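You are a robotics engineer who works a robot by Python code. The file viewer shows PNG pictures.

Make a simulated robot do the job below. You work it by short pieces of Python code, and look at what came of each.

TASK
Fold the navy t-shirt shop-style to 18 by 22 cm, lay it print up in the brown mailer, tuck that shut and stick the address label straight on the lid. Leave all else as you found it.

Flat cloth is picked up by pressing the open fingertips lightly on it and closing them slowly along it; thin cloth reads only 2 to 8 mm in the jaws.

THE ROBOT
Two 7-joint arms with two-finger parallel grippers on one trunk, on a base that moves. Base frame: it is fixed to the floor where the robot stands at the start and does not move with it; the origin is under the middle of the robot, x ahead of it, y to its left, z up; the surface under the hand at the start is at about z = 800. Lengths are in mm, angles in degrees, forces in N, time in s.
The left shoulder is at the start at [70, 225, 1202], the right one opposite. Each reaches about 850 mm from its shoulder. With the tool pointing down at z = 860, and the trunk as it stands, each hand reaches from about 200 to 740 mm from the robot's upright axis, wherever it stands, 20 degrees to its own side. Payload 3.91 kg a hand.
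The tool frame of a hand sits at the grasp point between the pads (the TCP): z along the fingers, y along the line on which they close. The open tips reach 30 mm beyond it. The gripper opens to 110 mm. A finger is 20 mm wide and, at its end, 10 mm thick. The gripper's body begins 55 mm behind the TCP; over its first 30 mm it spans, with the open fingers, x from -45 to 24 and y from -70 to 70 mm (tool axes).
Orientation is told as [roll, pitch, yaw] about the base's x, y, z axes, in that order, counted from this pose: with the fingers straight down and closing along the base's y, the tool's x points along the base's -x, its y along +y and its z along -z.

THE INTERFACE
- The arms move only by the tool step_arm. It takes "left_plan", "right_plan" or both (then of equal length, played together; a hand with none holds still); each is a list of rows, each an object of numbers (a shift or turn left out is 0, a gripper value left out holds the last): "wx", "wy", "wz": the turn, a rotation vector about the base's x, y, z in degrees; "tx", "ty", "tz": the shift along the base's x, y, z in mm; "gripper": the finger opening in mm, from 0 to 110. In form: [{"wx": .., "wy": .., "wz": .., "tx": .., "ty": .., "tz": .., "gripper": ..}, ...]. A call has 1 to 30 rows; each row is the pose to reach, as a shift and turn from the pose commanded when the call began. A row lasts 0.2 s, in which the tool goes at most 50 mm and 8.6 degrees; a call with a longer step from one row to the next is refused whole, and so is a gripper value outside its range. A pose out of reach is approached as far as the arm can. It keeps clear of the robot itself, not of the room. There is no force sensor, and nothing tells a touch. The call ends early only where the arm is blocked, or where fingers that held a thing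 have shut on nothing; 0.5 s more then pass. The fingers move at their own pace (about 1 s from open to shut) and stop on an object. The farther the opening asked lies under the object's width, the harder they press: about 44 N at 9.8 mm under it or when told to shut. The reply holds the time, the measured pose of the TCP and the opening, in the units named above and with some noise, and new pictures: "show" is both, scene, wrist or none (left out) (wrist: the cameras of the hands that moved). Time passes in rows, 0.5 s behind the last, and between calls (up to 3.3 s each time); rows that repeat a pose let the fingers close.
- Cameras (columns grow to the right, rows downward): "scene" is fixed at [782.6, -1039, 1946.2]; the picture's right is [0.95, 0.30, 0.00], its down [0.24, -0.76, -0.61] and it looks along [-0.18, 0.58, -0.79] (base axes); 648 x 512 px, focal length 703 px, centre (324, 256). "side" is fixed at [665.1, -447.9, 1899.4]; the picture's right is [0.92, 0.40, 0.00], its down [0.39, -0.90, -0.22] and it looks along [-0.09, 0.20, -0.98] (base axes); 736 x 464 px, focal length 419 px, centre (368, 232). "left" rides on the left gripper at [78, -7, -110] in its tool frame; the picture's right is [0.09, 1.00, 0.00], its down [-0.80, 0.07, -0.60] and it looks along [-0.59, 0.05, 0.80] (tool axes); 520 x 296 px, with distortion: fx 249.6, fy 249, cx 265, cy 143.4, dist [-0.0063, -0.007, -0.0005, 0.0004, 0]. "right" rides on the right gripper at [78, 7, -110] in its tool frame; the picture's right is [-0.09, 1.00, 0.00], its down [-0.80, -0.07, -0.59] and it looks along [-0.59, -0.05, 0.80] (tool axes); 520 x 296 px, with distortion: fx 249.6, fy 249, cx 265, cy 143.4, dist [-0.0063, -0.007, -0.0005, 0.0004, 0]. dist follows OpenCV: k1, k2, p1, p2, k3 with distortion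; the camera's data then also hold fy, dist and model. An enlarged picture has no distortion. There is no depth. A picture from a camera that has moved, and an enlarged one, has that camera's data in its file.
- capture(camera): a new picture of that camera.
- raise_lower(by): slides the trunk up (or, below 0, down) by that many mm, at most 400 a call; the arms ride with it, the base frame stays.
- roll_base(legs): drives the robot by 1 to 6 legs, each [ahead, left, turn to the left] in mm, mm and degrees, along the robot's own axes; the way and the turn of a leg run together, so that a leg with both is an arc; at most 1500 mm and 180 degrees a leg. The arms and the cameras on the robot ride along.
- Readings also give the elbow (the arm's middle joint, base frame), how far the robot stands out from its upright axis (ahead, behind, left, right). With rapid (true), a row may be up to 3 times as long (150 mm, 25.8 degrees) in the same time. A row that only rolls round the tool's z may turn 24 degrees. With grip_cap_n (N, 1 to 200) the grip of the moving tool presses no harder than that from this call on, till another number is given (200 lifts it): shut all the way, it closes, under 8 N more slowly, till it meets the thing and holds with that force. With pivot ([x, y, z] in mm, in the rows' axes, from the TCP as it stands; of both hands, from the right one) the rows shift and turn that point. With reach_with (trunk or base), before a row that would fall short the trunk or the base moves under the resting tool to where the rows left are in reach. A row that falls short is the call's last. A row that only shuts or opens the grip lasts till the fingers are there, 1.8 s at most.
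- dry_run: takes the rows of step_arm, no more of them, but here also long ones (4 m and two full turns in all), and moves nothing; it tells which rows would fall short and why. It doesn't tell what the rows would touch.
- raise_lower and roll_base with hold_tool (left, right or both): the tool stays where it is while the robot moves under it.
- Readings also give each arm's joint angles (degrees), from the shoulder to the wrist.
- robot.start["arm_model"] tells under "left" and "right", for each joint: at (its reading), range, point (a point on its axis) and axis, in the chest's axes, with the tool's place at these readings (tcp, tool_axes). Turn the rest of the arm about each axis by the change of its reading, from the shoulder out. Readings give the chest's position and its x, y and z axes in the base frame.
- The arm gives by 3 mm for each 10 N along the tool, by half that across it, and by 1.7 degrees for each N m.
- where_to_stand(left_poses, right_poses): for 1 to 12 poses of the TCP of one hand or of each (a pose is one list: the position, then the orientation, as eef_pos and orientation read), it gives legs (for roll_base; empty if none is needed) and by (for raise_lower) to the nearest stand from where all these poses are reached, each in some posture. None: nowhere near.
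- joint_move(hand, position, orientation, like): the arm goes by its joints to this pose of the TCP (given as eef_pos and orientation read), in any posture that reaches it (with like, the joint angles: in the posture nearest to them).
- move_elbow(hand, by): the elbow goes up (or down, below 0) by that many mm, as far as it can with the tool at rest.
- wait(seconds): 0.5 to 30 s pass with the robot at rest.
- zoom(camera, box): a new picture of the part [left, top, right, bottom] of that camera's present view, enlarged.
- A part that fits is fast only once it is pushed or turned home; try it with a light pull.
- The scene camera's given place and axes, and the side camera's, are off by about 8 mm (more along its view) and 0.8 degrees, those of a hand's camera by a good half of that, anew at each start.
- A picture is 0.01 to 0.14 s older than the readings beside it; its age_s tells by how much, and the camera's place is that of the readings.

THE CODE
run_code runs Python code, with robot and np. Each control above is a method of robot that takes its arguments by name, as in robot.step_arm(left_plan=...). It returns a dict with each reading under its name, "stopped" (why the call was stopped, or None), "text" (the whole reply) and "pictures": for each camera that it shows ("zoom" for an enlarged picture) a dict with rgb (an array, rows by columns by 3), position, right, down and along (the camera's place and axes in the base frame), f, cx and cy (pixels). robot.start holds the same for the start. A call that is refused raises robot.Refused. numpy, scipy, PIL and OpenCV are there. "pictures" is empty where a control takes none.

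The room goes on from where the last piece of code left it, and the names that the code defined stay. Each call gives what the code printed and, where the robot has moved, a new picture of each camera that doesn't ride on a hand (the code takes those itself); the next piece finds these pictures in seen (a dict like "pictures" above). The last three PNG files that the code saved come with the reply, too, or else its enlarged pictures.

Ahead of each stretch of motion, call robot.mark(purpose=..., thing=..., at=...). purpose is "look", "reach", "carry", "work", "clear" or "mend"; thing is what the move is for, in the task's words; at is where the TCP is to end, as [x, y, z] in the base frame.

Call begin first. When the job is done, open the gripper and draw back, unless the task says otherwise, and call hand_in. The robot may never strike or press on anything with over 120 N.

Request:
begin()

```text
The code runs in /workdir/runs/start0.
t: 0.0
left_eef_pos: [511.2, 29.7, 1083.2]
left_orientation: [0.0, 0.1, 0.0]
left_grip_width: 109.9
left_joint angles: [125.7, 9.8, -113.9, 82.6, -78.1, 36.8, 159.2]
left_elbow: [317.0, 258.0, 1370.0]
right_eef_pos: [399.0, -321.5, 1070.8]
right_orientation: [0.1, 0.0, 0.0]
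right_grip_width: 109.9
right_joint angles: [-16.0, 126.5, 25.9, 120.3, -75.4, 32.4, 138.1]
right_elbow: [138.0, -461.0, 1375.0]
trunk travel left (down, up): [-697.0, 243.0]
robot x, y, heading: [-4.0, 0.8, 0.1]
stands out: [560.0, 260.0, 330.0, 540.0]
chest position: [4.6, -1.7, 1202.1]
chest axes: [[1.0, 0.0, -0.0038], [0.0, 1.0, 0.0014], [0.0038, -0.0014, 1.0]]
at 0 s; pictures: scene, side
```

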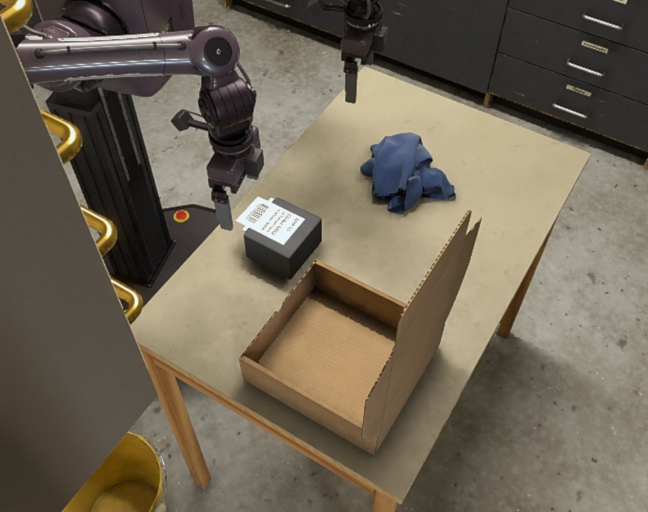

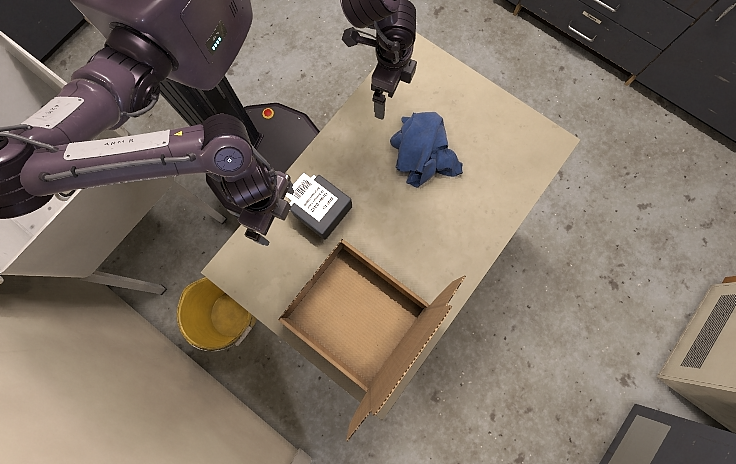

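```python
import numpy as np, cv2, json
from PIL import Image
print(robot.start.keys())
print(robot.start['text'])
print(robot.start['arm_model'])
def save(p,name):
    Image.fromarray(np.asarray(p['rgb'] if isinstance(p,dict) else p).astype(np.uint8)).save(name)
z=robot.zoom(camera='side',box=[370,95,480,205]); save(z['pictures']['zoom'],'z1.png'); print({k:v for k,v in z['pictures']['zoom'].items() if k!='rgb'}, z['pictures']['zoom']['rgb'].shape)
z=robot.zoom(camera='scene',box=[220,180,500,470]); save(z['pictures']['zoom'],'z2.png')
z=robot.zoom(camera='side',box=[260,220,480,450]); save(z['pictures']['zoom'],'z3.png')
```

```text
dict_keys(['stopped', 'text', 't', 'left_eef_pos', 'left_orientation', 'left_grip_width', 'left_joint angles', 'left_elbow', 'right_eef_pos', 'right_orientation', 'right_grip_width', 'right_joint angles', 'right_elbow', 'trunk travel left (down, up)', 'robot x, y, heading', 'stands out', 'chest position', 'chest axes', 'pictures', 'arm_model'])
t: 0.0
left_eef_pos: [511.2, 29.7, 1083.2]
left_orientation: [0.0, 0.1, 0.0]
left_grip_width: 109.9
left_joint angles: [125.7, 9.8, -113.9, 82.6, -78.1, 36.8, 159.2]
left_elbow: [317.0, 258.0, 1370.0]
right_eef_pos: [399.0, -321.5, 1070.8]
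right_orientation: [0.1, 0.0, 0.0]
right_grip_width: 109.9
right_joint angles: [-16.0, 126.5, 25.9, 120.3, -75.4, 32.4, 138.1]
right_elbow: [138.0, -461.0, 1375.0]
trunk travel left (down, up): [-697.0, 243.0]
robot x, y, heading: [-4.0, 0.8, 0.1]
stands out: [560.0, 260.0, 330.0, 540.0]
chest position: [4.6, -1.7, 1202.1]
chest axes: [[1.0, 0.0, -0.0038], [0.0, 1.0, 0.0014], [0.0038, -0.0014, 1.0]]
{'left': {'at': [125.66, 9.84, -113.93, 82.64, -78.07, 36.75, 159.24], 'range': [[-66.0, 170.0], [-23.0, 147.0], [-147.0, 147.0], [2.0, 144.0], [-84.0, 84.0], [-115.0, 115.0], [-172.0, 172.0]], 'point': [[65.4, 156.7, 0.2], [65.4, 226.7, 0.1], [137.2, 242.2, 52.1], [312.2, 260.2, 168.6], [459.2, 17.5, 135.0], [501.5, 33.3, 75.2], [501.9, 33.1, 20.2]], 'axis': [[0.0, -1.0, 0.0014], [-0.5861, 0.0012, 0.8103], [-0.7984, -0.1717, -0.5772], [0.4795, 0.3986, -0.7818], [-0.7451, -0.2857, -0.6026], [-0.3544, 0.9351, -0.005], [-0.0068, 0.0028, 1.0]], 'slides': [False, False, False, False, False, False, False], 'tcp': [502.8, 32.7, -114.8], 'tool_axes': [[-1.0, 0.0001, -0.0068], [0.0001, 1.0, -0.0028], [0.0068, -0.0028, -1.0]]}, 'right': {'at': [-15.99, 126.46, 25.87, 120.26, -75.39, 32.42, 138.1], 'range': [[-66.0, 170.0], [-23.0, 147.0], [-147.0, 147.0], [2.0, 144.0], [-84.0, 84.0], [-115.0, 115.0], [-172.0, 172.0]], 'point': [[65.4, -153.3, 0.7], [65.4, -223.3, 0.8], [79.9, -295.6, 52.3], [133.1, -459.2, 174.5], [359.0, -291.2, 125.9], [389.3, -318.2, 62.9], [389.7, -318.3, 7.9]], 'axis': [[0.0, -1.0, 0.0014], [-0.9624, 0.0004, 0.2718], [0.1615, -0.8035, 0.573], [-0.2232, 0.5358, 0.8143], [0.6239, -0.5633, 0.5417], [0.6684, 0.7438, 0.0035], [0.0072, -0.0018, -1.0]], 'slides': [False, False, False, False, False, False, False], 'tcp': [390.7, -318.5, -127.1], 'tool_axes': [[-1.0, 0.0007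, -0.0072], [0.0008, 1.0, -0.0018], [0.0072, -0.0018, -1.0]]}}
{'position': array([ 665.1, -447.9, 1899.4]), 'right': array([0.9172, 0.3985, 0.    ]), 'down': array([ 0.3892, -0.8956, -0.2154]), 'along': array([-0.0858,  0.1975, -0.9765]), 'f': 1768.7, 'cx': 127.6, 'cy': 577.9, 'age_s': 0.093} (464, 736, 3)
at 0 s; pictures: z1.png, z2.png, z3.png
```

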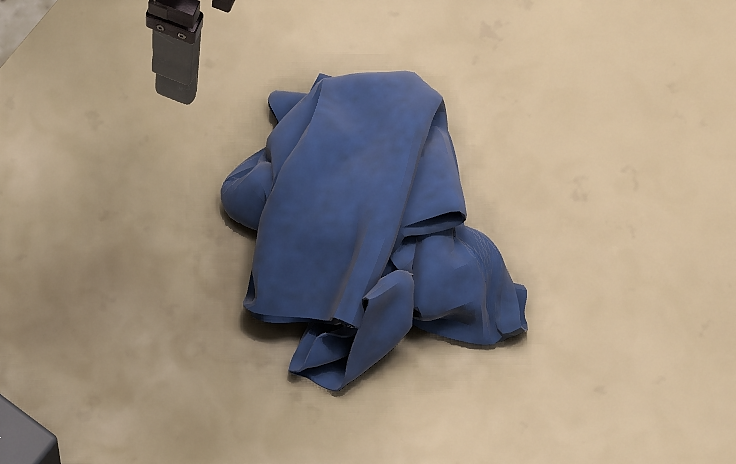

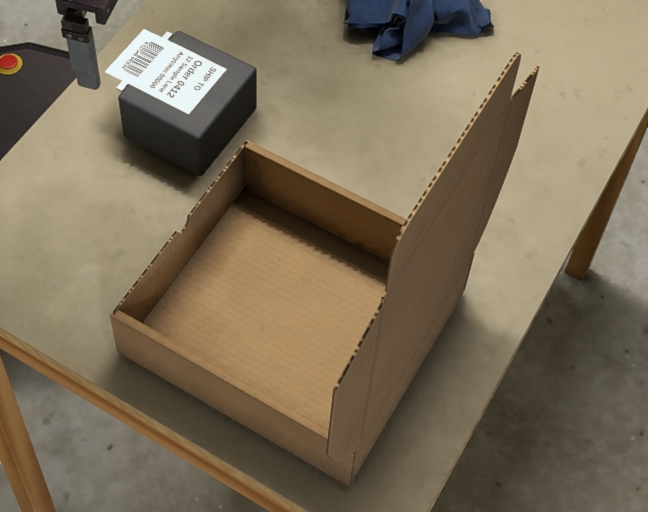

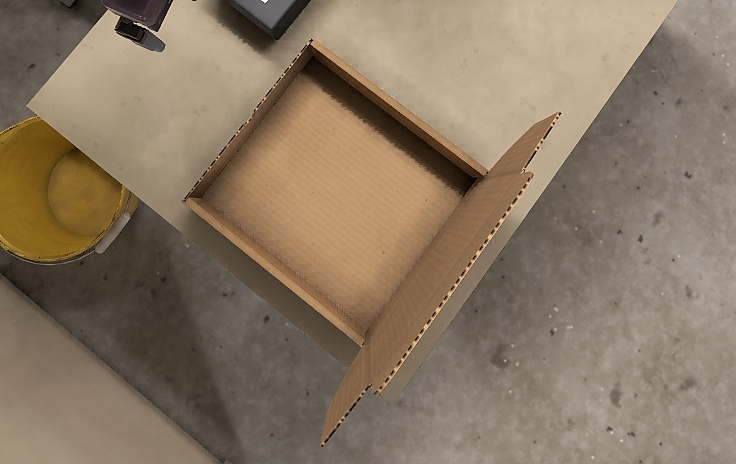

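```python
def ray(p,u,v):
    if 'dist' in p and p.get('dist') is not None:
        K=np.array([[p['f'],0,p['cx']],[0,p.get('fy',p['f']),p['cy']],[0,0,1]])
        xy=cv2.undistortPoints(np.array([[[u,v]]],float),K,np.array(p['dist'],float))[0,0]
    else: xy=((u-p['cx'])/p['f'],(v-p['cy'])/p['f'])
    d=np.array(p['along'])+xy[0]*np.array(p['right'])+xy[1]*np.array(p['down'])
    return np.array(p['position'],float),d/np.linalg.norm(d)
def onz(p,u,v,z):
    o,d=ray(p,u,v); return o+d*(z-o[2])/d[2]
def proj(p,P):
    P=np.asarray(P,float)-np.array(p['position'])
    x=P@np.array(p['right']);y=P@np.array(p['down']);z=P@np.array(p['along'])
    x=x/z;y=y/z
    if 'dist' in p and p.get('dist') is not None:
        k1,k2,p1,p2,k3=p['dist'];r2=x*x+y*y
        s=1+k1*r2+k2*r2*r2+k3*r2**3
        x,y=x*s+2*p1*x*y+p2*(r2+2*x*x),y*s+p1*(r2+2*y*y)+2*p2*x*y
    return np.stack([p['cx']+p['f']*x,p['cy']+p.get('fy',p['f'])*y],-1)
def tri(*obs):
    A=np.zeros((3,3));b=np.zeros(3);R=[]
    for p,u,v in obs:
        o,d=ray(p,u,v);M=np.eye(3)-np.outer(d,d);A+=M;b+=M@o;R.append((o,M))
    X=np.linalg.solve(A,b)
    return X,[round(float(np.linalg.norm(M@(X-o))),1) for o,M in R]
np.set_printoptions(precision=1,suppress=True)
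S0=robot.start['pictures']
L=robot.capture(camera='left')['pictures']['left']; R_=robot.capture(camera='right')['pictures']['right']
print({k:v for k,v in L.items() if k!='rgb'})
def up(p,s=2): return cv2.resize(np.asarray(p['rgb']).astype(np.uint8),None,fx=s,fy=s,interpolation=cv2.INTER_CUBIC)
save(up(L),'a.png');save(up(R_),'b.png')
z=robot.zoom(camera='scene',box=[345,120,470,225]); save(z['pictures']['zoom'],'z1.png')
sc,sd=S0['scene'],S0['side']
for a,b in [((590,153),(579,140)),((133,332),(201,272)),((364,66),(418,35))]:
    print(tri((sc,*a),(sd,*b)), onz(sc,*a,800), onz(sd,*b,800))
print(onz(sc,400,501,800))
```

```text
{'position': array([ 433.3,   22.4, 1192.8]), 'right': array([-0.1,  1. ,  0. ]), 'down': array([0.8, 0.1, 0.6]), 'along': array([ 0.6,  0.1, -0.8]), 'f': 249.6, 'cx': 265.0, 'cy': 143.4, 'fy': 249.0, 'dist': array([-0., -0., -0.,  0.,  0.]), 'model': 'radial', 'age_s': 0.03}
(array([1003.7,  240.8,  825. ]), [2.9, 2.9]) [1011.5  271.3  800. ] [1008.6  255.5  800. ]
(array([ 229.4, -496.8,  827.2]), [8.8, 8.8]) [ 226.  -484.2  800. ] [ 208.6 -499.3  800. ]
(array([465.1, 325.4, 878. ]), [14.6, 14.6]) [426.8 421.1 800. ] [465.  388.4 800. ]
[ 785.1 -640.9  800. ]
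at 0 s; pictures: a.png, b.png, z1.png
```

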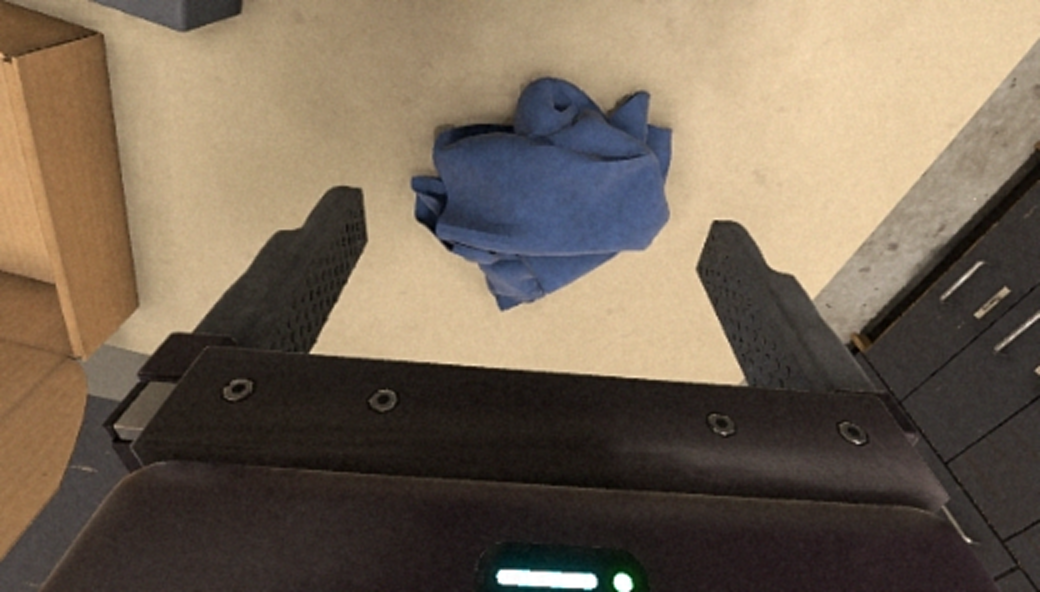

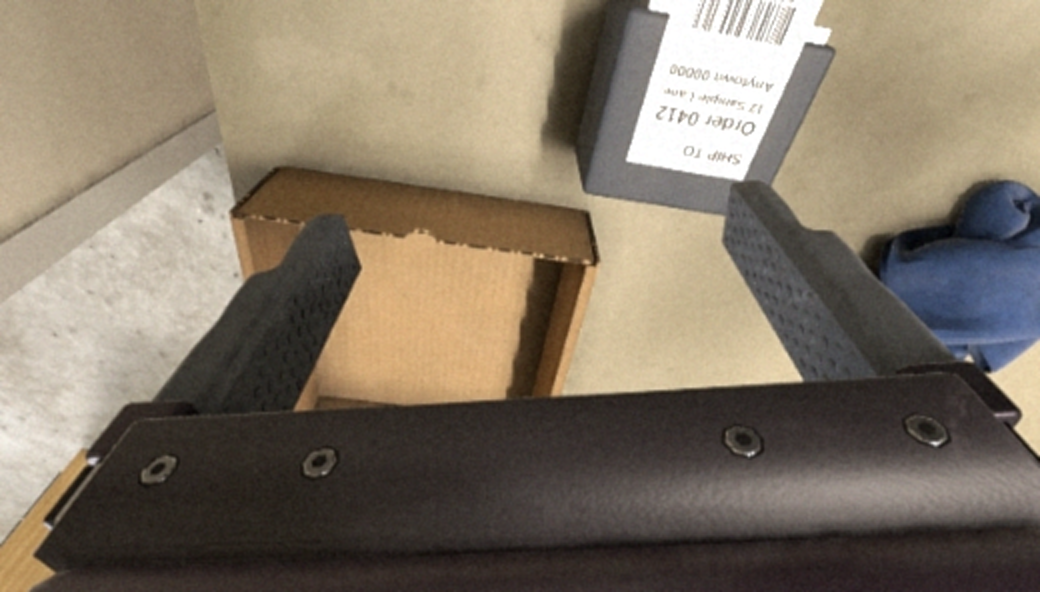

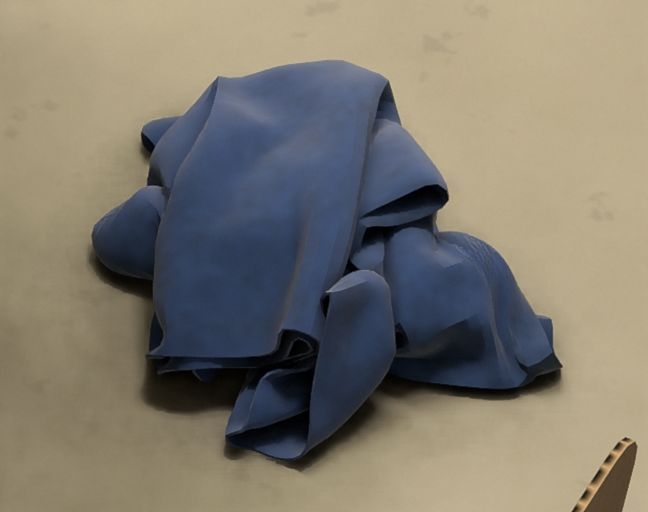

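```python
def zm(cam,box,name=None):
    p=robot.zoom(camera=cam,box=[float(b) for b in box])['pictures']['zoom']
    if name: save(p,name)
    return p
zl=zm('left',[195,30,345,160]); save(up(zl,2),'a.png')
zr=zm('right',[270,0,440,120]); save(up(zr,2),'b.png')
z=zm('scene',[225,185,335,285],'c.png')
```

```text
at 0 s; pictures: a.png, b.png, c.png
```

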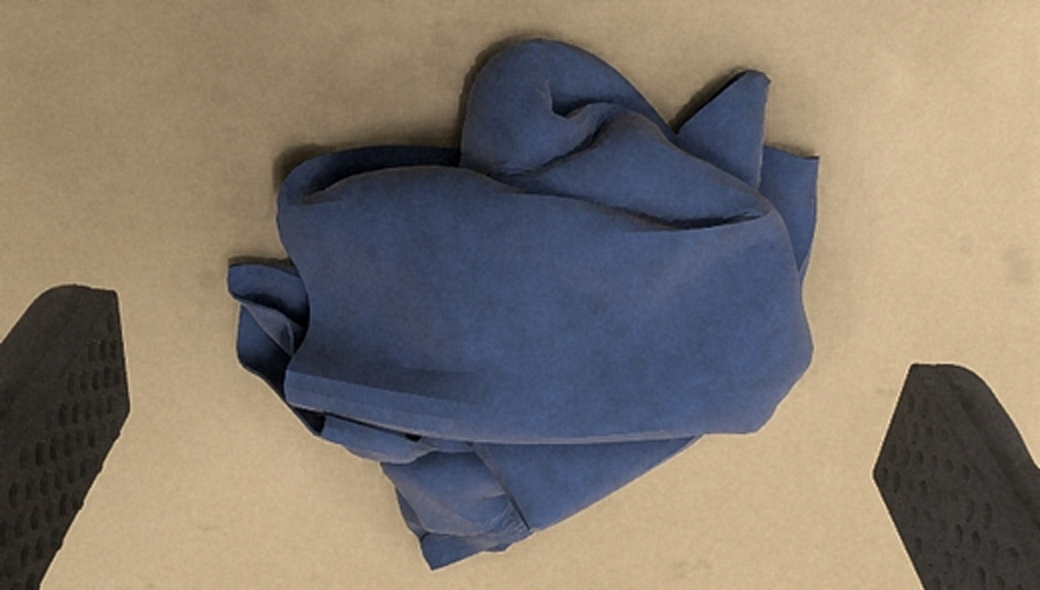

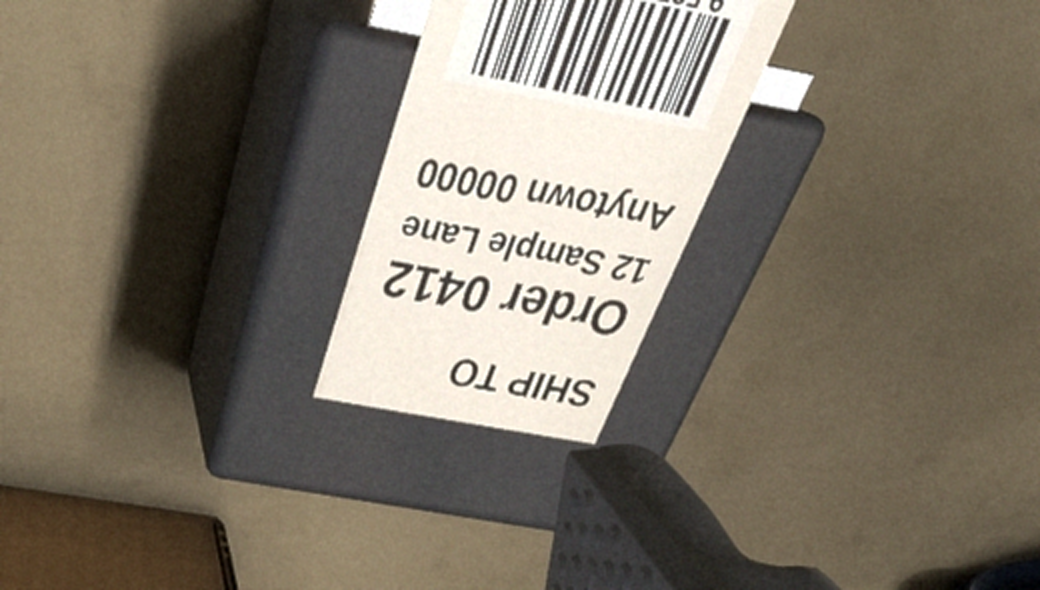

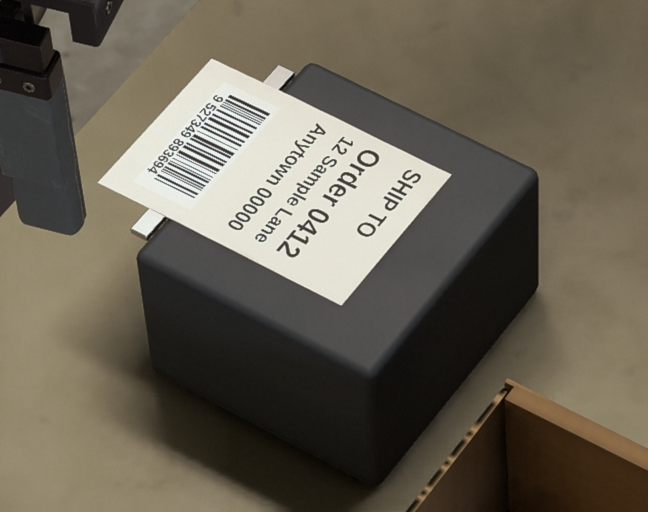

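```python
Z={}
Z['sc_label']=z; Z['r_label']=zr; Z['l_shirt']=zl
Z['sd_label']=zm('side',[235,160,365,255],'a.png')
Z['sd_lf']=zm('side',[350,60,440,130],'b.png')
Z['sc_lf']=zm('scene',[320,40,400,110],'c.png')
```

```text
at 0 s; pictures: a.png, b.png, c.png
```

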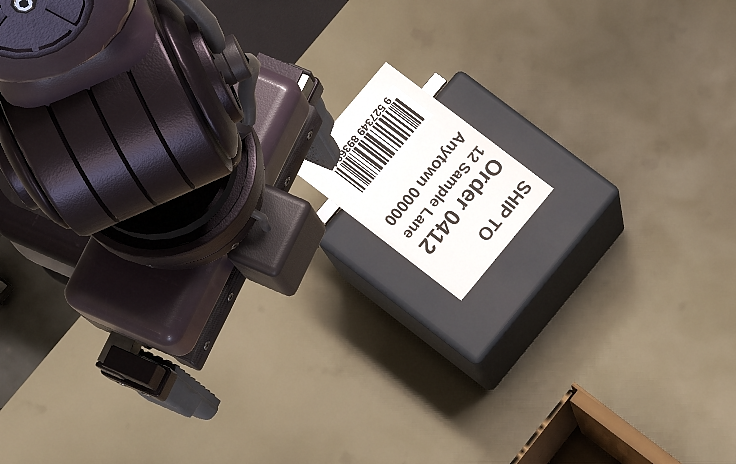

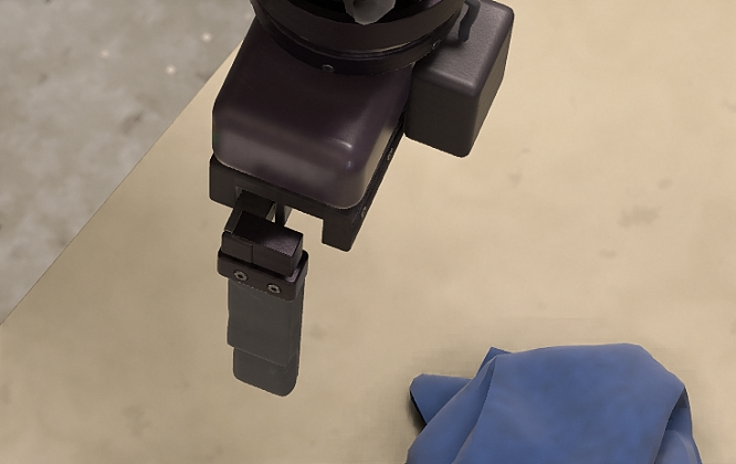

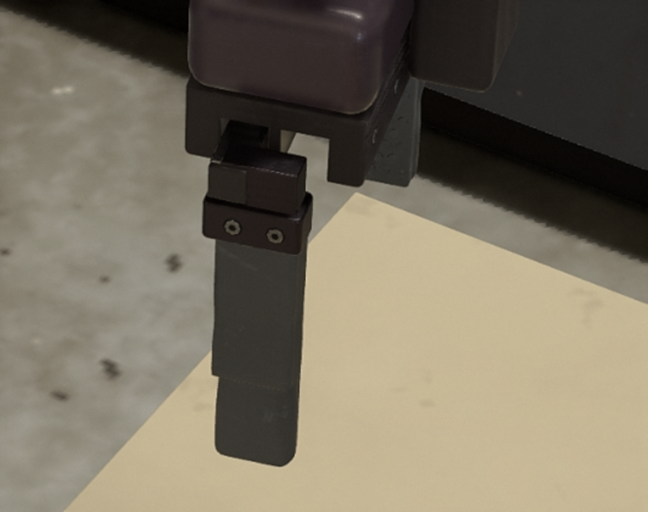

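```python
Z['sd_box1']=zm('side',[265,225,405,345],'a.png')
Z['sc_box1']=zm('scene',[225,245,395,400],'b.png')
Z['r_box']=zm('right',[105,65,315,185]); save(up(Z['r_box'],2),'c.png')
```

```text
at 0 s; pictures: a.png, b.png, c.png
```

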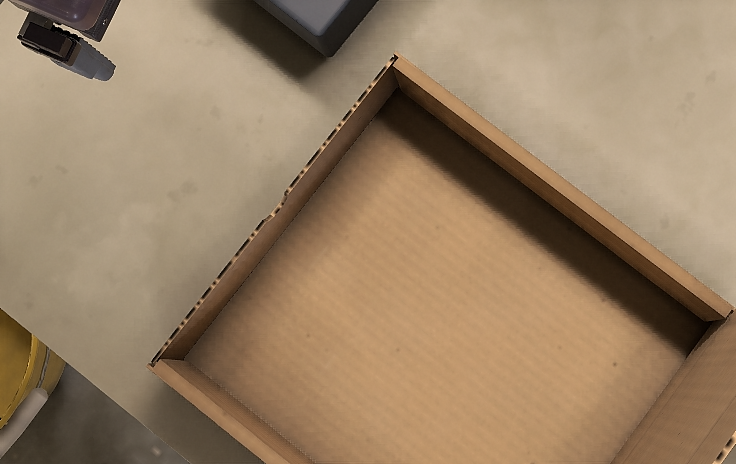

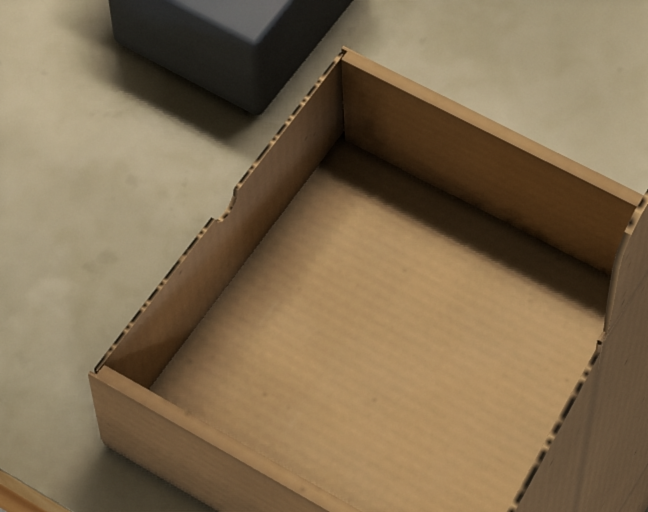

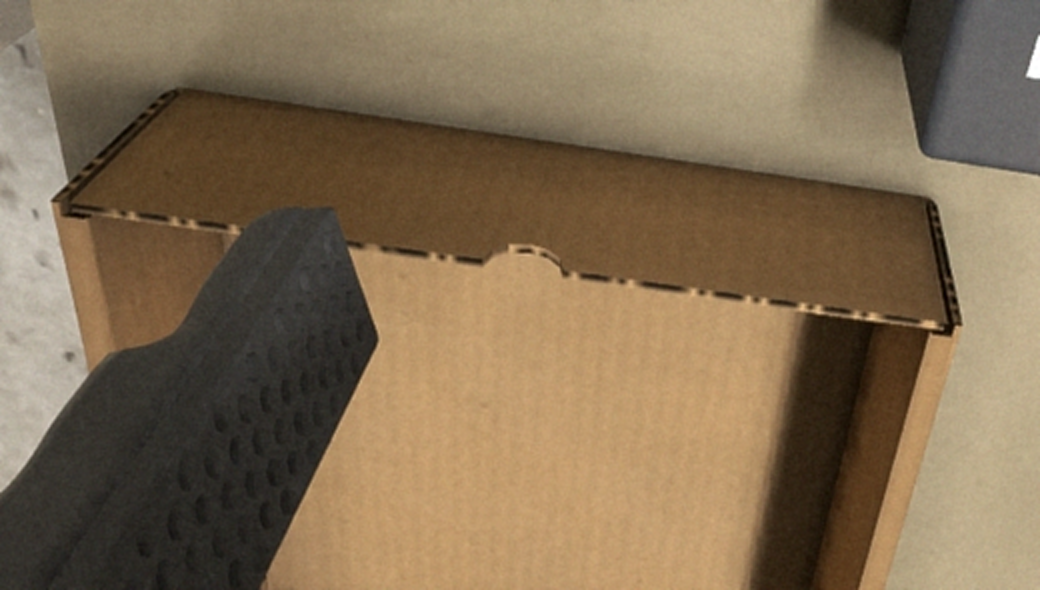

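```python
Z['sd_box2']=zm('side',[325,265,485,450],'a.png')
Z['sc_box2']=zm('scene',[335,200,505,465],'b.png')
Z['l_box']=zm('left',[0,0,130,240]); save(up(Z['l_box'],2),'c.png')
```

```text
at 0 s; pictures: a.png, b.png, c.png
```

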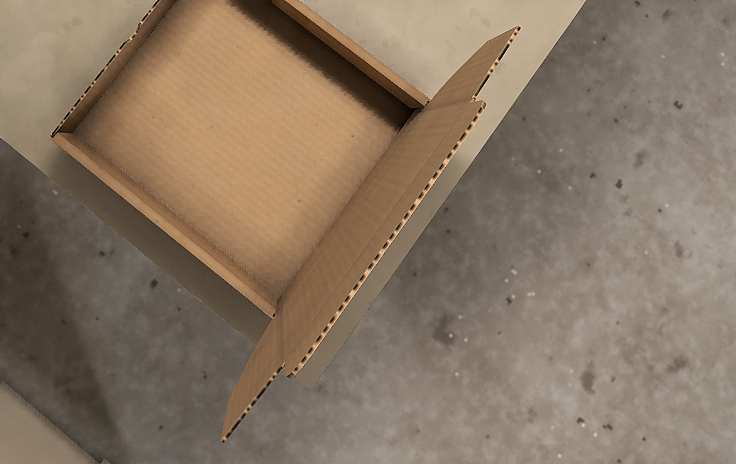

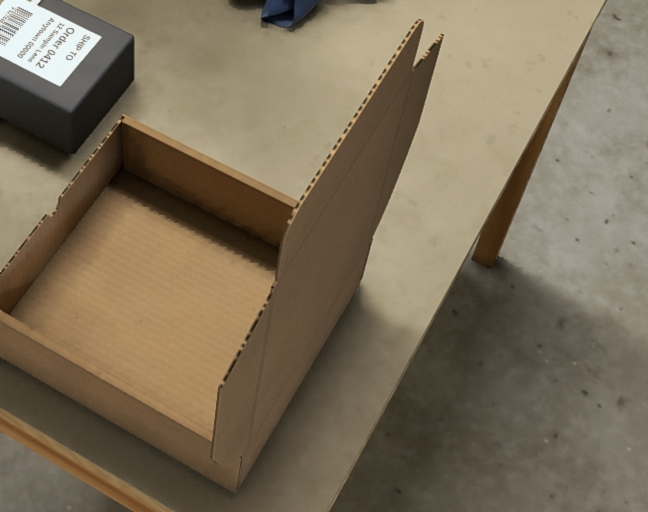

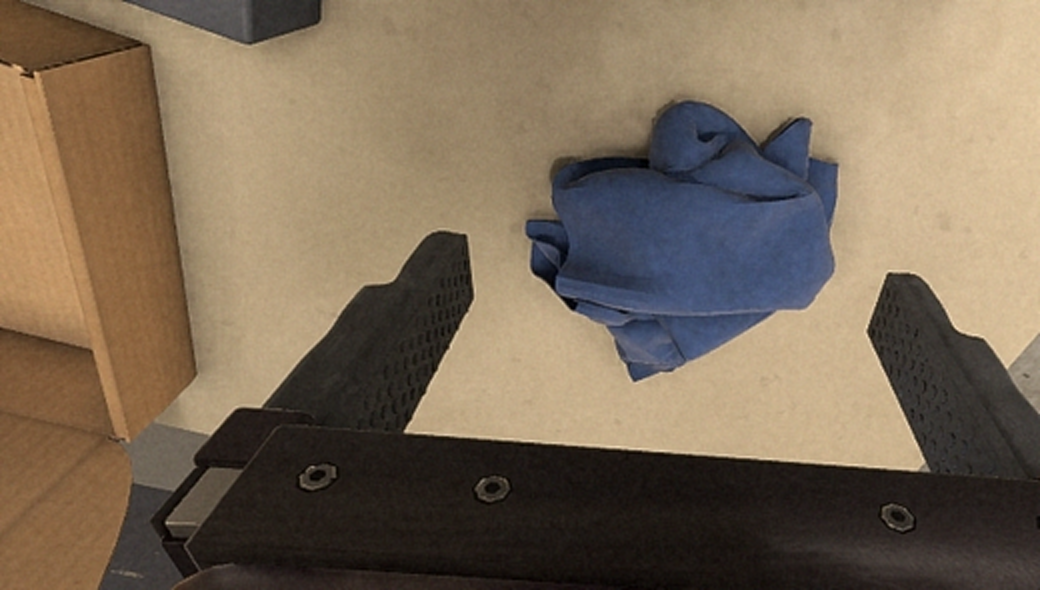

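```python
def multi(cam,pts,r=20):
    out=[]
    for (u,v) in pts:
        p=zm(cam,[u-r,v-r,u+r,v+r]); out.append(p)
    return out
TS=multi('scene',[(590,153),(133,332),(400,491)],r=20)
TD=multi('side',[(579,140),(201,272),(387,417)],r=20)
def tile(ps,name,cols=3):
    ims=[np.asarray(p['rgb']).astype(np.uint8) for p in ps]
    h,w=ims[0].shape[:2]
    ims=[i[h//2-150:h//2+150,w//2-150:w//2+150] for i in ims]
    save(np.hstack(ims),name)
tile(TS,'a.png');tile(TD,'b.png')
for p in TS+TD: print(p['f'],p['cx'],p['cy'],p['rgb'].shape)
```

```text
9002.9 -3080.8 1574.4 (512, 648, 3)
9002.9 2768.8 -716.8 (512, 648, 3)
9002.9 -648.8 -2752.0 (512, 648, 3)
4863.9 -2079.6 1299.2 (464, 736, 3)
4863.9 2305.2 -232.0 (464, 736, 3)
4863.9 147.6 -1914.0 (464, 736, 3)
at 0 s; pictures: a.png, b.png
```

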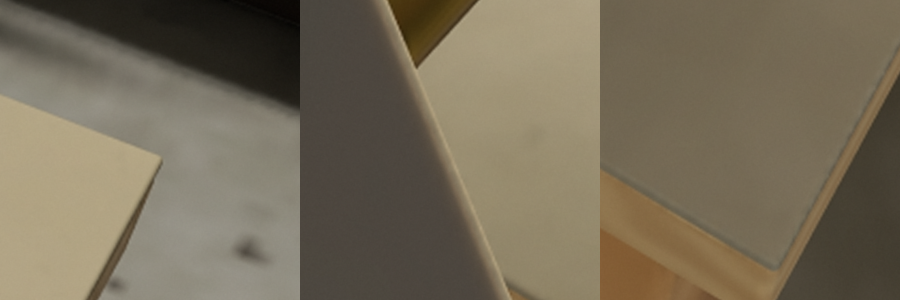

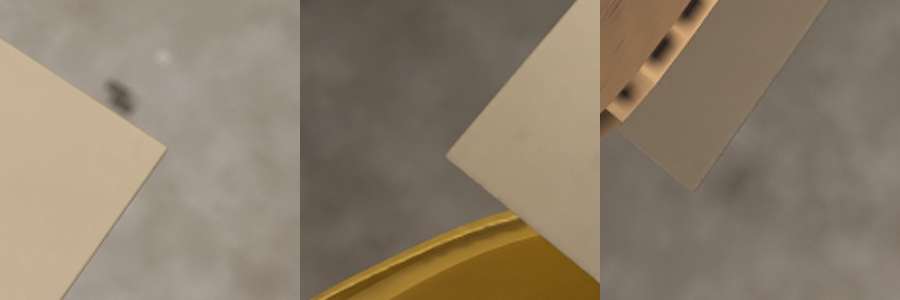

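```python
from scipy.optimize import least_squares
from scipy.spatial.transform import Rotation as Rot
Z['sd_shirt']=zm('side',[370,95,480,205]); Z['sc_shirt']=zm('scene',[345,120,470,225])
def tp(p,u,v):
    h,w=p['rgb'].shape[:2]; return (p,u+w//2-150,v+h//2-150)
OBS={ # name: list of (cam,pic,u,v)
'L1':[('scene',Z['sc_label'],212,59),('side',Z['sd_label'],387,62)],
'L2':[('scene',Z['sc_label'],451,175),('side',Z['sd_label'],553,188),('right',Z['r_label'],299,221.5)],
'L3':[('scene',Z['sc_label'],343,305),('side',Z['sd_label'],461,300),('right',Z['r_label'],156.5,198.5)],
'bar':[('scene',Z['sc_label'],279,65),('side',Z['sd_label'],436,73),('right',Z['r_label'],406.5,38)],
'bf+':[('scene',Z['sc_box1'],345,47),('side',Z['sd_box1'],397,54),('right',Z['r_box'],480.5,162.5),('left',Z['l_box'],17,36)],
'bf-':[('scene',Z['sc_box1'],89,374),('side',Z['sd_box1'],148,366),('right',Z['r_box'],26,100)],
'sf+':[('scene',Z['sc_box2'],443,35),('side',Z['sd_box2'],519,27)],
'tf+':[('scene',Z['sc_box2'],421,20),('side',Z['sd_box2'],484,101)],
'tf-':[('scene',Z['sc_box2'],293,210),('side',Z['sd_box2'],289,376)],
'sf-':[('scene',Z['sc_box2'],220,385),('side',Z['sd_box2'],223,441)],
's1':[('left',Z['l_shirt'],215,285),('side',Z['sd_shirt'],527,331),('scene',Z['sc_shirt'],561,367)],
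's2':[('left',Z['l_shirt'],409,78.5),('side',Z['sd_shirt'],320,73)],
's3':[('left',Z['l_shirt'],114,132.5),('side',Z['sd_shirt'],289,371),('scene',Z['sc_shirt'],226,437)],
'T1':[('scene',)+tp(TS[0],162,159),('side',)+tp(TD[0],167,148)],
'T3':[('scene',)+tp(TS[2],177,266),('side',)+tp(TD[2],94,191)],
}
KN=[('scene',Z['sc_lf'],255,462,[511.2,29.7-65,1054],1.5),('side',Z['sd_lf'],263,390,[511.2,29.7-65,1054],1.5),
    ('scene',Z['sc_label'],47,231,[399,-386.5,1041.5],1.5),
    ('left',Z['l_shirt'],58.5,146,[501.2,29.7-55,1054],1.5),('left',Z['l_shirt'],65,205,[521.2,29.7-55,1054],1.5),
    ('left',Z['l_shirt'],456,183,[501.2,29.7+55,1054],1.5),('left',Z['l_shirt'],436.5,237,[521.2,29.7+55,1054],1.5),
    ('right',Z['r_box'],167,104,[389,-376.5,1041.5],1.5),('right',Z['r_box'],189,170,[409,-376.5,1041.5],1.5),
    ('right',Z['r_label'],283.5,227,[389,-266.5,1041.5],1.5)]
for c,p,u,v,P,s in KN: print(c,proj(p,P),(u,v))
cams=['scene','side','left','right']
def corr(p,d):
    q=dict(p); M=Rot.from_rotvec(np.radians(d[3:])).as_matrix()
    for k in('right','down','along'): q[k]=M@np.array(p[k])
    q['position']=np.array(p['position'])+d[:3]; return q
names=list(OBS)
X0=np.array([tri(*[(p,u,v) for c,p,u,v in OBS[n]])[0] for n in names])
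def res(x):
    D={c:x[6*i:6*i+6] for i,c in enumerate(cams)}; X=x[24:].reshape(-1,3); r=[]
    for c in cams:
        s=(8,0.6) if c in('scene','side') else (3,0.4)
        r+=list(D[c][:3]/s[0])+list(D[c][3:]/s[1])
    def e(c,p,u,v,P,s):
        q=corr(p,D[c]); dist=np.linalg.norm(P-q['position'])
        return list((proj(q,P)-[u,v])*dist/q['f']/s)
    for n,P in zip(names,X):
        for c,p,u,v in OBS[n]: r+=e(c,p,u,v,P,0.8)
    for c,p,u,v,P,s in KN: r+=e(c,p,u,v,np.array(P),s)
    r.append((X[names.index('T1')][2]-X[names.index('T3')][2])/1)
    r.append((X[names.index('bf+')][2]-X[names.index('bf-')][2])/1)
    return np.array(r)
sol=least_squares(res,np.r_[np.zeros(24),X0.ravel()],loss='soft_l1')
CAL={c:sol.x[6*i:6*i+6] for i,c in enumerate(cams)}
np.set_printoptions(precision=2,suppress=True)
print(CAL); 
for n,P in zip(names,sol.x[24:].reshape(-1,3)): print(n,P)
print(np.abs(sol.fun[24:]).max(), sol.fun[24:].std())
```

```text
scene [235.7 500.1] (255, 462)
side [259.3 393.1] (263, 390)
scene [ 31.5 255.3] (47, 231)
left [ 46.1 139.4] (58.5, 146)
left [ 54.7 204.2] (65, 205)
left [452.4 172.3] (456, 183)
left [432.  232.6] (436.5, 237)
right [175.   99.9] (167, 104)
right [196.9 164.7] (189, 170)
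right [254.2 224.7] (283.5, 227)
{'scene': array([-7.47, -2.27, -2.72, -0.29, -0.12, -0.14]), 'side': array([ 2.62,  2.74,  1.09, -0.33,  0.31, -0.24]), 'left': array([-2.22, -1.57,  2.04, -0.46,  0.14,  0.31]), 'right': array([ 3.98, -2.26, -9.95, -0.04, -0.04,  0.08])}
L1 [ 358.71 -164.51  875.76]
L2 [ 468.46 -193.56  877.1 ]
L3 [ 449.66 -267.17  877.23]
bar [ 385.52 -160.37  876.69]
bf+ [ 521.87 -284.49  880.24]
bf- [ 460.49 -525.32  880.41]
sf+ [ 796.19 -295.23 1110.71]
tf+ [ 776.85 -367.05 1201.45]
tf- [ 725.53 -568.   1222.5 ]
sf- [ 707.62 -644.83 1114.07]
s1 [740.46  18.44 814.66]
s2 [549.02 138.6  811.81]
s3 [608.79 -63.63 810.85]
T1 [1009.78  248.85  801.52]
T3 [ 783.94 -648.44  801.39]
3.3407386248642914 0.5351272865292928
at 0 s; pictures: 026_zoom.png, 027_zoom.png
```

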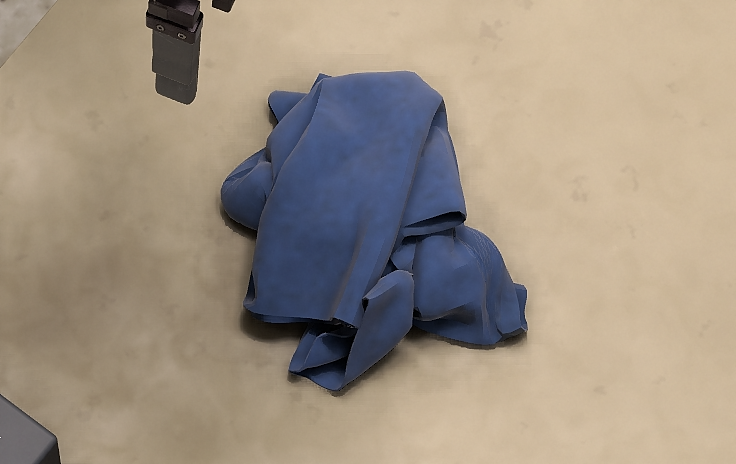

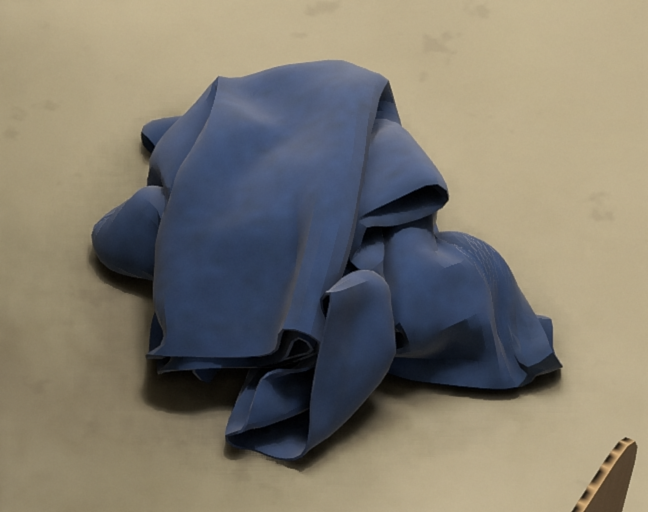

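```python
def tool_R(o): # orientation -> tool axes (cols)
    return Rot.from_euler('xyz',o,degrees=True).as_matrix()@np.diag([-1.,1,-1])
R0={'left':tool_R(robot.start['left_orientation']),'right':tool_R(robot.start['right_orientation'])}
# hand camera corrections in the camera's own axes
def camR(p): return np.array([p['right'],p['down'],p['along']]).T
CH={'left':(camR(L).T@CAL['left'][:3],camR(L).T@CAL['left'][3:]),'right':(camR(R_).T@CAL['right'][:3],camR(R_).T@CAL['right'][3:])}
def fix(cam,p):
    if cam in('scene','side'): q=corr(p,CAL[cam])
    else:
        M=camR(p); q=corr(p,np.r_[M@CH[cam][0],M@CH[cam][1]])
    q['cam']=cam; return q
def cap(cam): return fix(cam,robot.capture(camera=cam)['pictures'][cam])
def zm(cam,box,name=None):
    p=fix(cam,robot.zoom(camera=cam,box=[float(b) for b in box])['pictures']['zoom'])
    if name: save(p,name)
    return p
def enh(p,s=2,g=0.75,gain=1.25):
    a=np.asarray(p['rgb'] if isinstance(p,dict) else p).astype(np.float32)/255
    a=np.clip(gain*a**g,0,1)*255
    return cv2.resize(a.astype(np.uint8),None,fx=s,fy=s,interpolation=cv2.INTER_CUBIC)
a=zm('scene',[352,128,460,218]); save(enh(a),'a.png')
b=zm('left',[200,80,290,160]); save(enh(b),'b.png')
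c=zm('right',[430,80,520,195]); save(enh(c),'c.png')
```

```text
at 0 s; pictures: a.png, b.png, c.png
```

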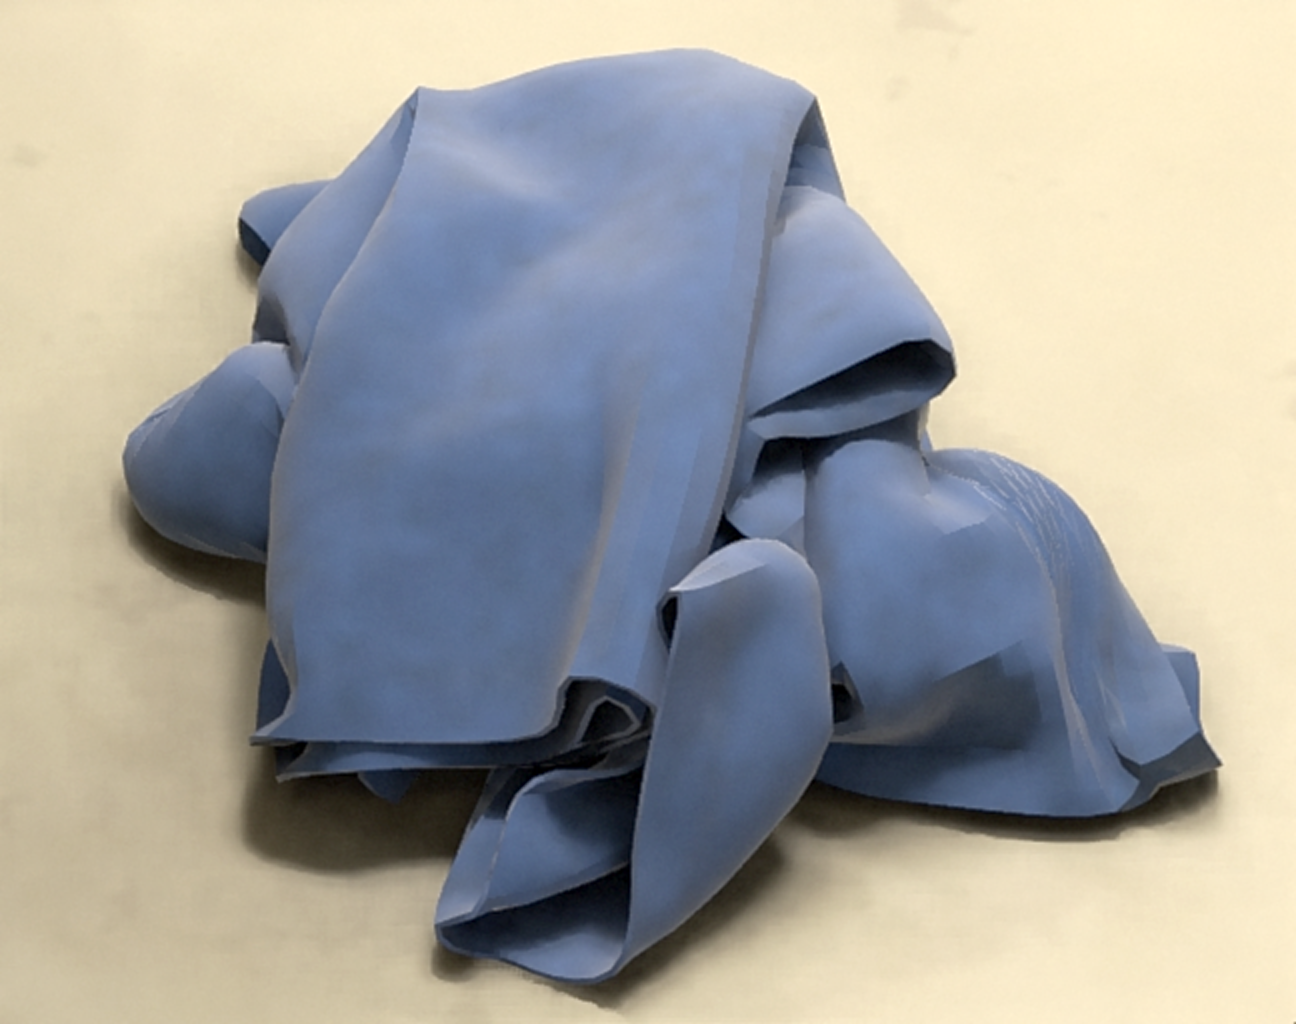

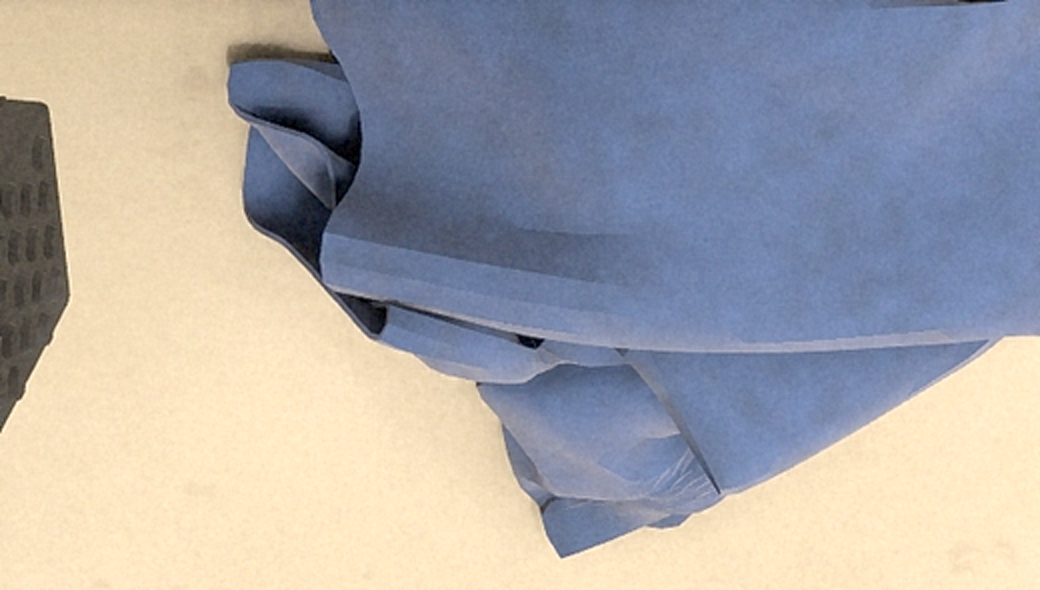

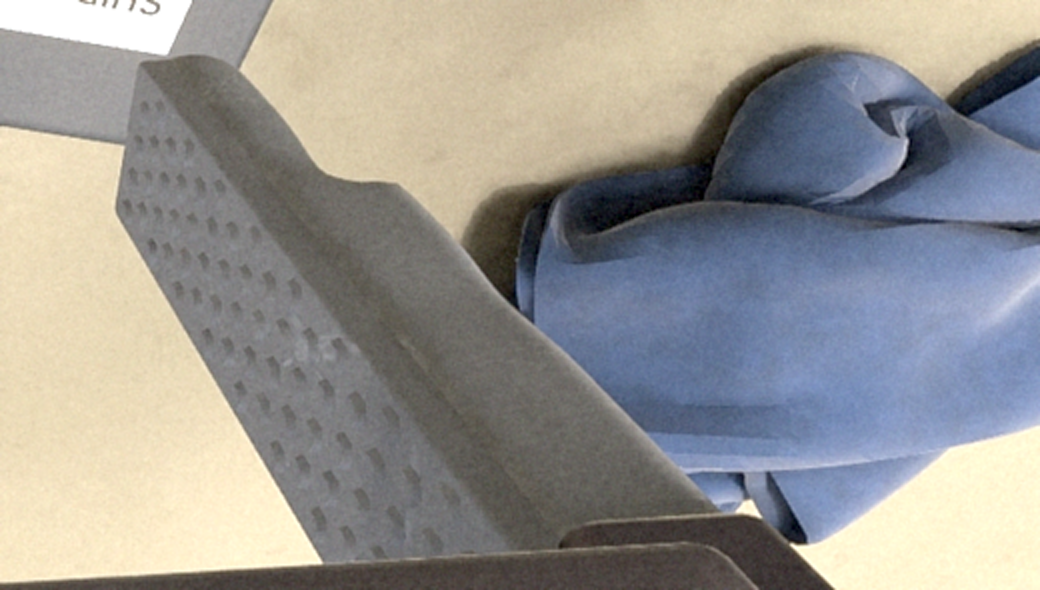

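```python
def ortho(p,x0,x1,y0,y1,z=801,s=1.0,grid=50,frame=None):
    # image: up = +x(u), left = +y(v)
    xs=np.arange(x1,x0,-1/s); ys=np.arange(y1,y0,-1/s)
    X,Y=np.meshgrid(xs,ys,indexing='ij')
    P=np.stack([X,Y,np.full_like(X,z)],-1)
    if frame is not None: P=frame(P)
    uv=proj(p,P).astype(np.float32)
    im=cv2.remap(np.asarray(p['rgb']).astype(np.uint8),uv[...,0],uv[...,1],cv2.INTER_CUBIC)
    return im
def gridon(im,x0,x1,y0,y1,s,grid=50):
    im=im.copy(); ov=im.copy()
    for x in range(int(np.ceil(x0/grid))*grid,int(x1)+1,grid):
        r=int(round((x1-x)*s)); cv2.line(ov,(0,r),(im.shape[1],r),(255,255,0),1); cv2.putText(im,str(x),(2,r-2),0,0.45,(255,0,0),1); cv2.putText(ov,str(x),(2,r-2),0,0.45,(255,0,0),1)
    for y in range(int(np.ceil(y0/grid))*grid,int(y1)+1,grid):
        c=int(round((y1-y)*s)); cv2.line(ov,(c,0),(c,im.shape[0]),(255,255,0),1); cv2.putText(im,str(y),(c+2,12),0,0.45,(255,0,0),1); cv2.putText(ov,str(y),(c+2,12),0,0.45,(255,0,0),1)
    return cv2.addWeighted(im,0.7,ov,0.3,0)
sd=cap('side'); sc=cap('scene')
T1=np.array([1009.8,248.9]);T3=np.array([783.9,-648.4])
T2=onz(fix('side',TD[1]),*tp(TD[1],146,156)[1:],801.4); T4=onz(fix('scene',Z['sc_lf']),357,193,801.4)
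print(T2,T4)
ev=(T1-T3)/np.linalg.norm(T1-T3); eu=np.array([ev[1],-ev[0]]); TH=np.degrees(np.arctan2(eu[1],eu[0])); print(TH,eu,ev,np.linalg.norm(T1-T3),(T3-T2[:2])@eu,(T1-T4[:2])@eu,(T4-T2)[:2]@ev)
O=T2[:2].copy()
def W(P): # table (u,v,z) -> base
    P=np.asarray(P,float); return np.concatenate([O+P[...,:1]*eu+P[...,1:2]*ev,P[...,2:3]],-1)
def Tb(P):
    P=np.asarray(P,float); d=P[...,:2]-O; return np.stack([d@eu,d@ev,P[...,2]],-1)
save(gridon(ortho(sd,-100,700,-100,1000,frame=W),-100,700,-100,1000,1,100),'a.png')
b=zm('side',[130,40,340,250],'b.png'); c=zm('scene',[40,120,300,330],'c.png')
for n,P in zip(names,sol.x[24:].reshape(-1,3)): print(n,Tb(P))
print(Tb([-4,0.8,0]))
```

```text
[ 203.75 -502.64  801.4 ] [430.77 397.23 801.4 ]
-14.130857785461854 [ 0.97 -0.24] [0.24 0.97] 925.2989246724541 598.178562879021 597.7256037150715 928.0605304878327
L1 [ 67.72 365.73 875.76]
L2 [181.24 364.36 877.1 ]
L3 [180.98 288.38 877.23]
bar [ 92.7  376.29 876.69]
bf+ [255.23 289.21 880.24]
bf- [254.51  40.68 880.41]
sf+ [ 523.88  345.77 1110.71]
tf+ [ 522.66  271.4  1201.45]
tf- [ 521.94   64.   1222.5 ]
sf- [ 523.34  -14.87 1114.07]
s1 [393.25 636.34 814.66]
s2 [178.27 706.13 811.81]
s3 [285.6  524.62 810.85]
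T1 [598.17 925.53 801.52]
T3 [598.23   0.26 801.39]
[-324.37  437.49    0.  ]
at 0 s; pictures: a.png, b.png, c.png
```

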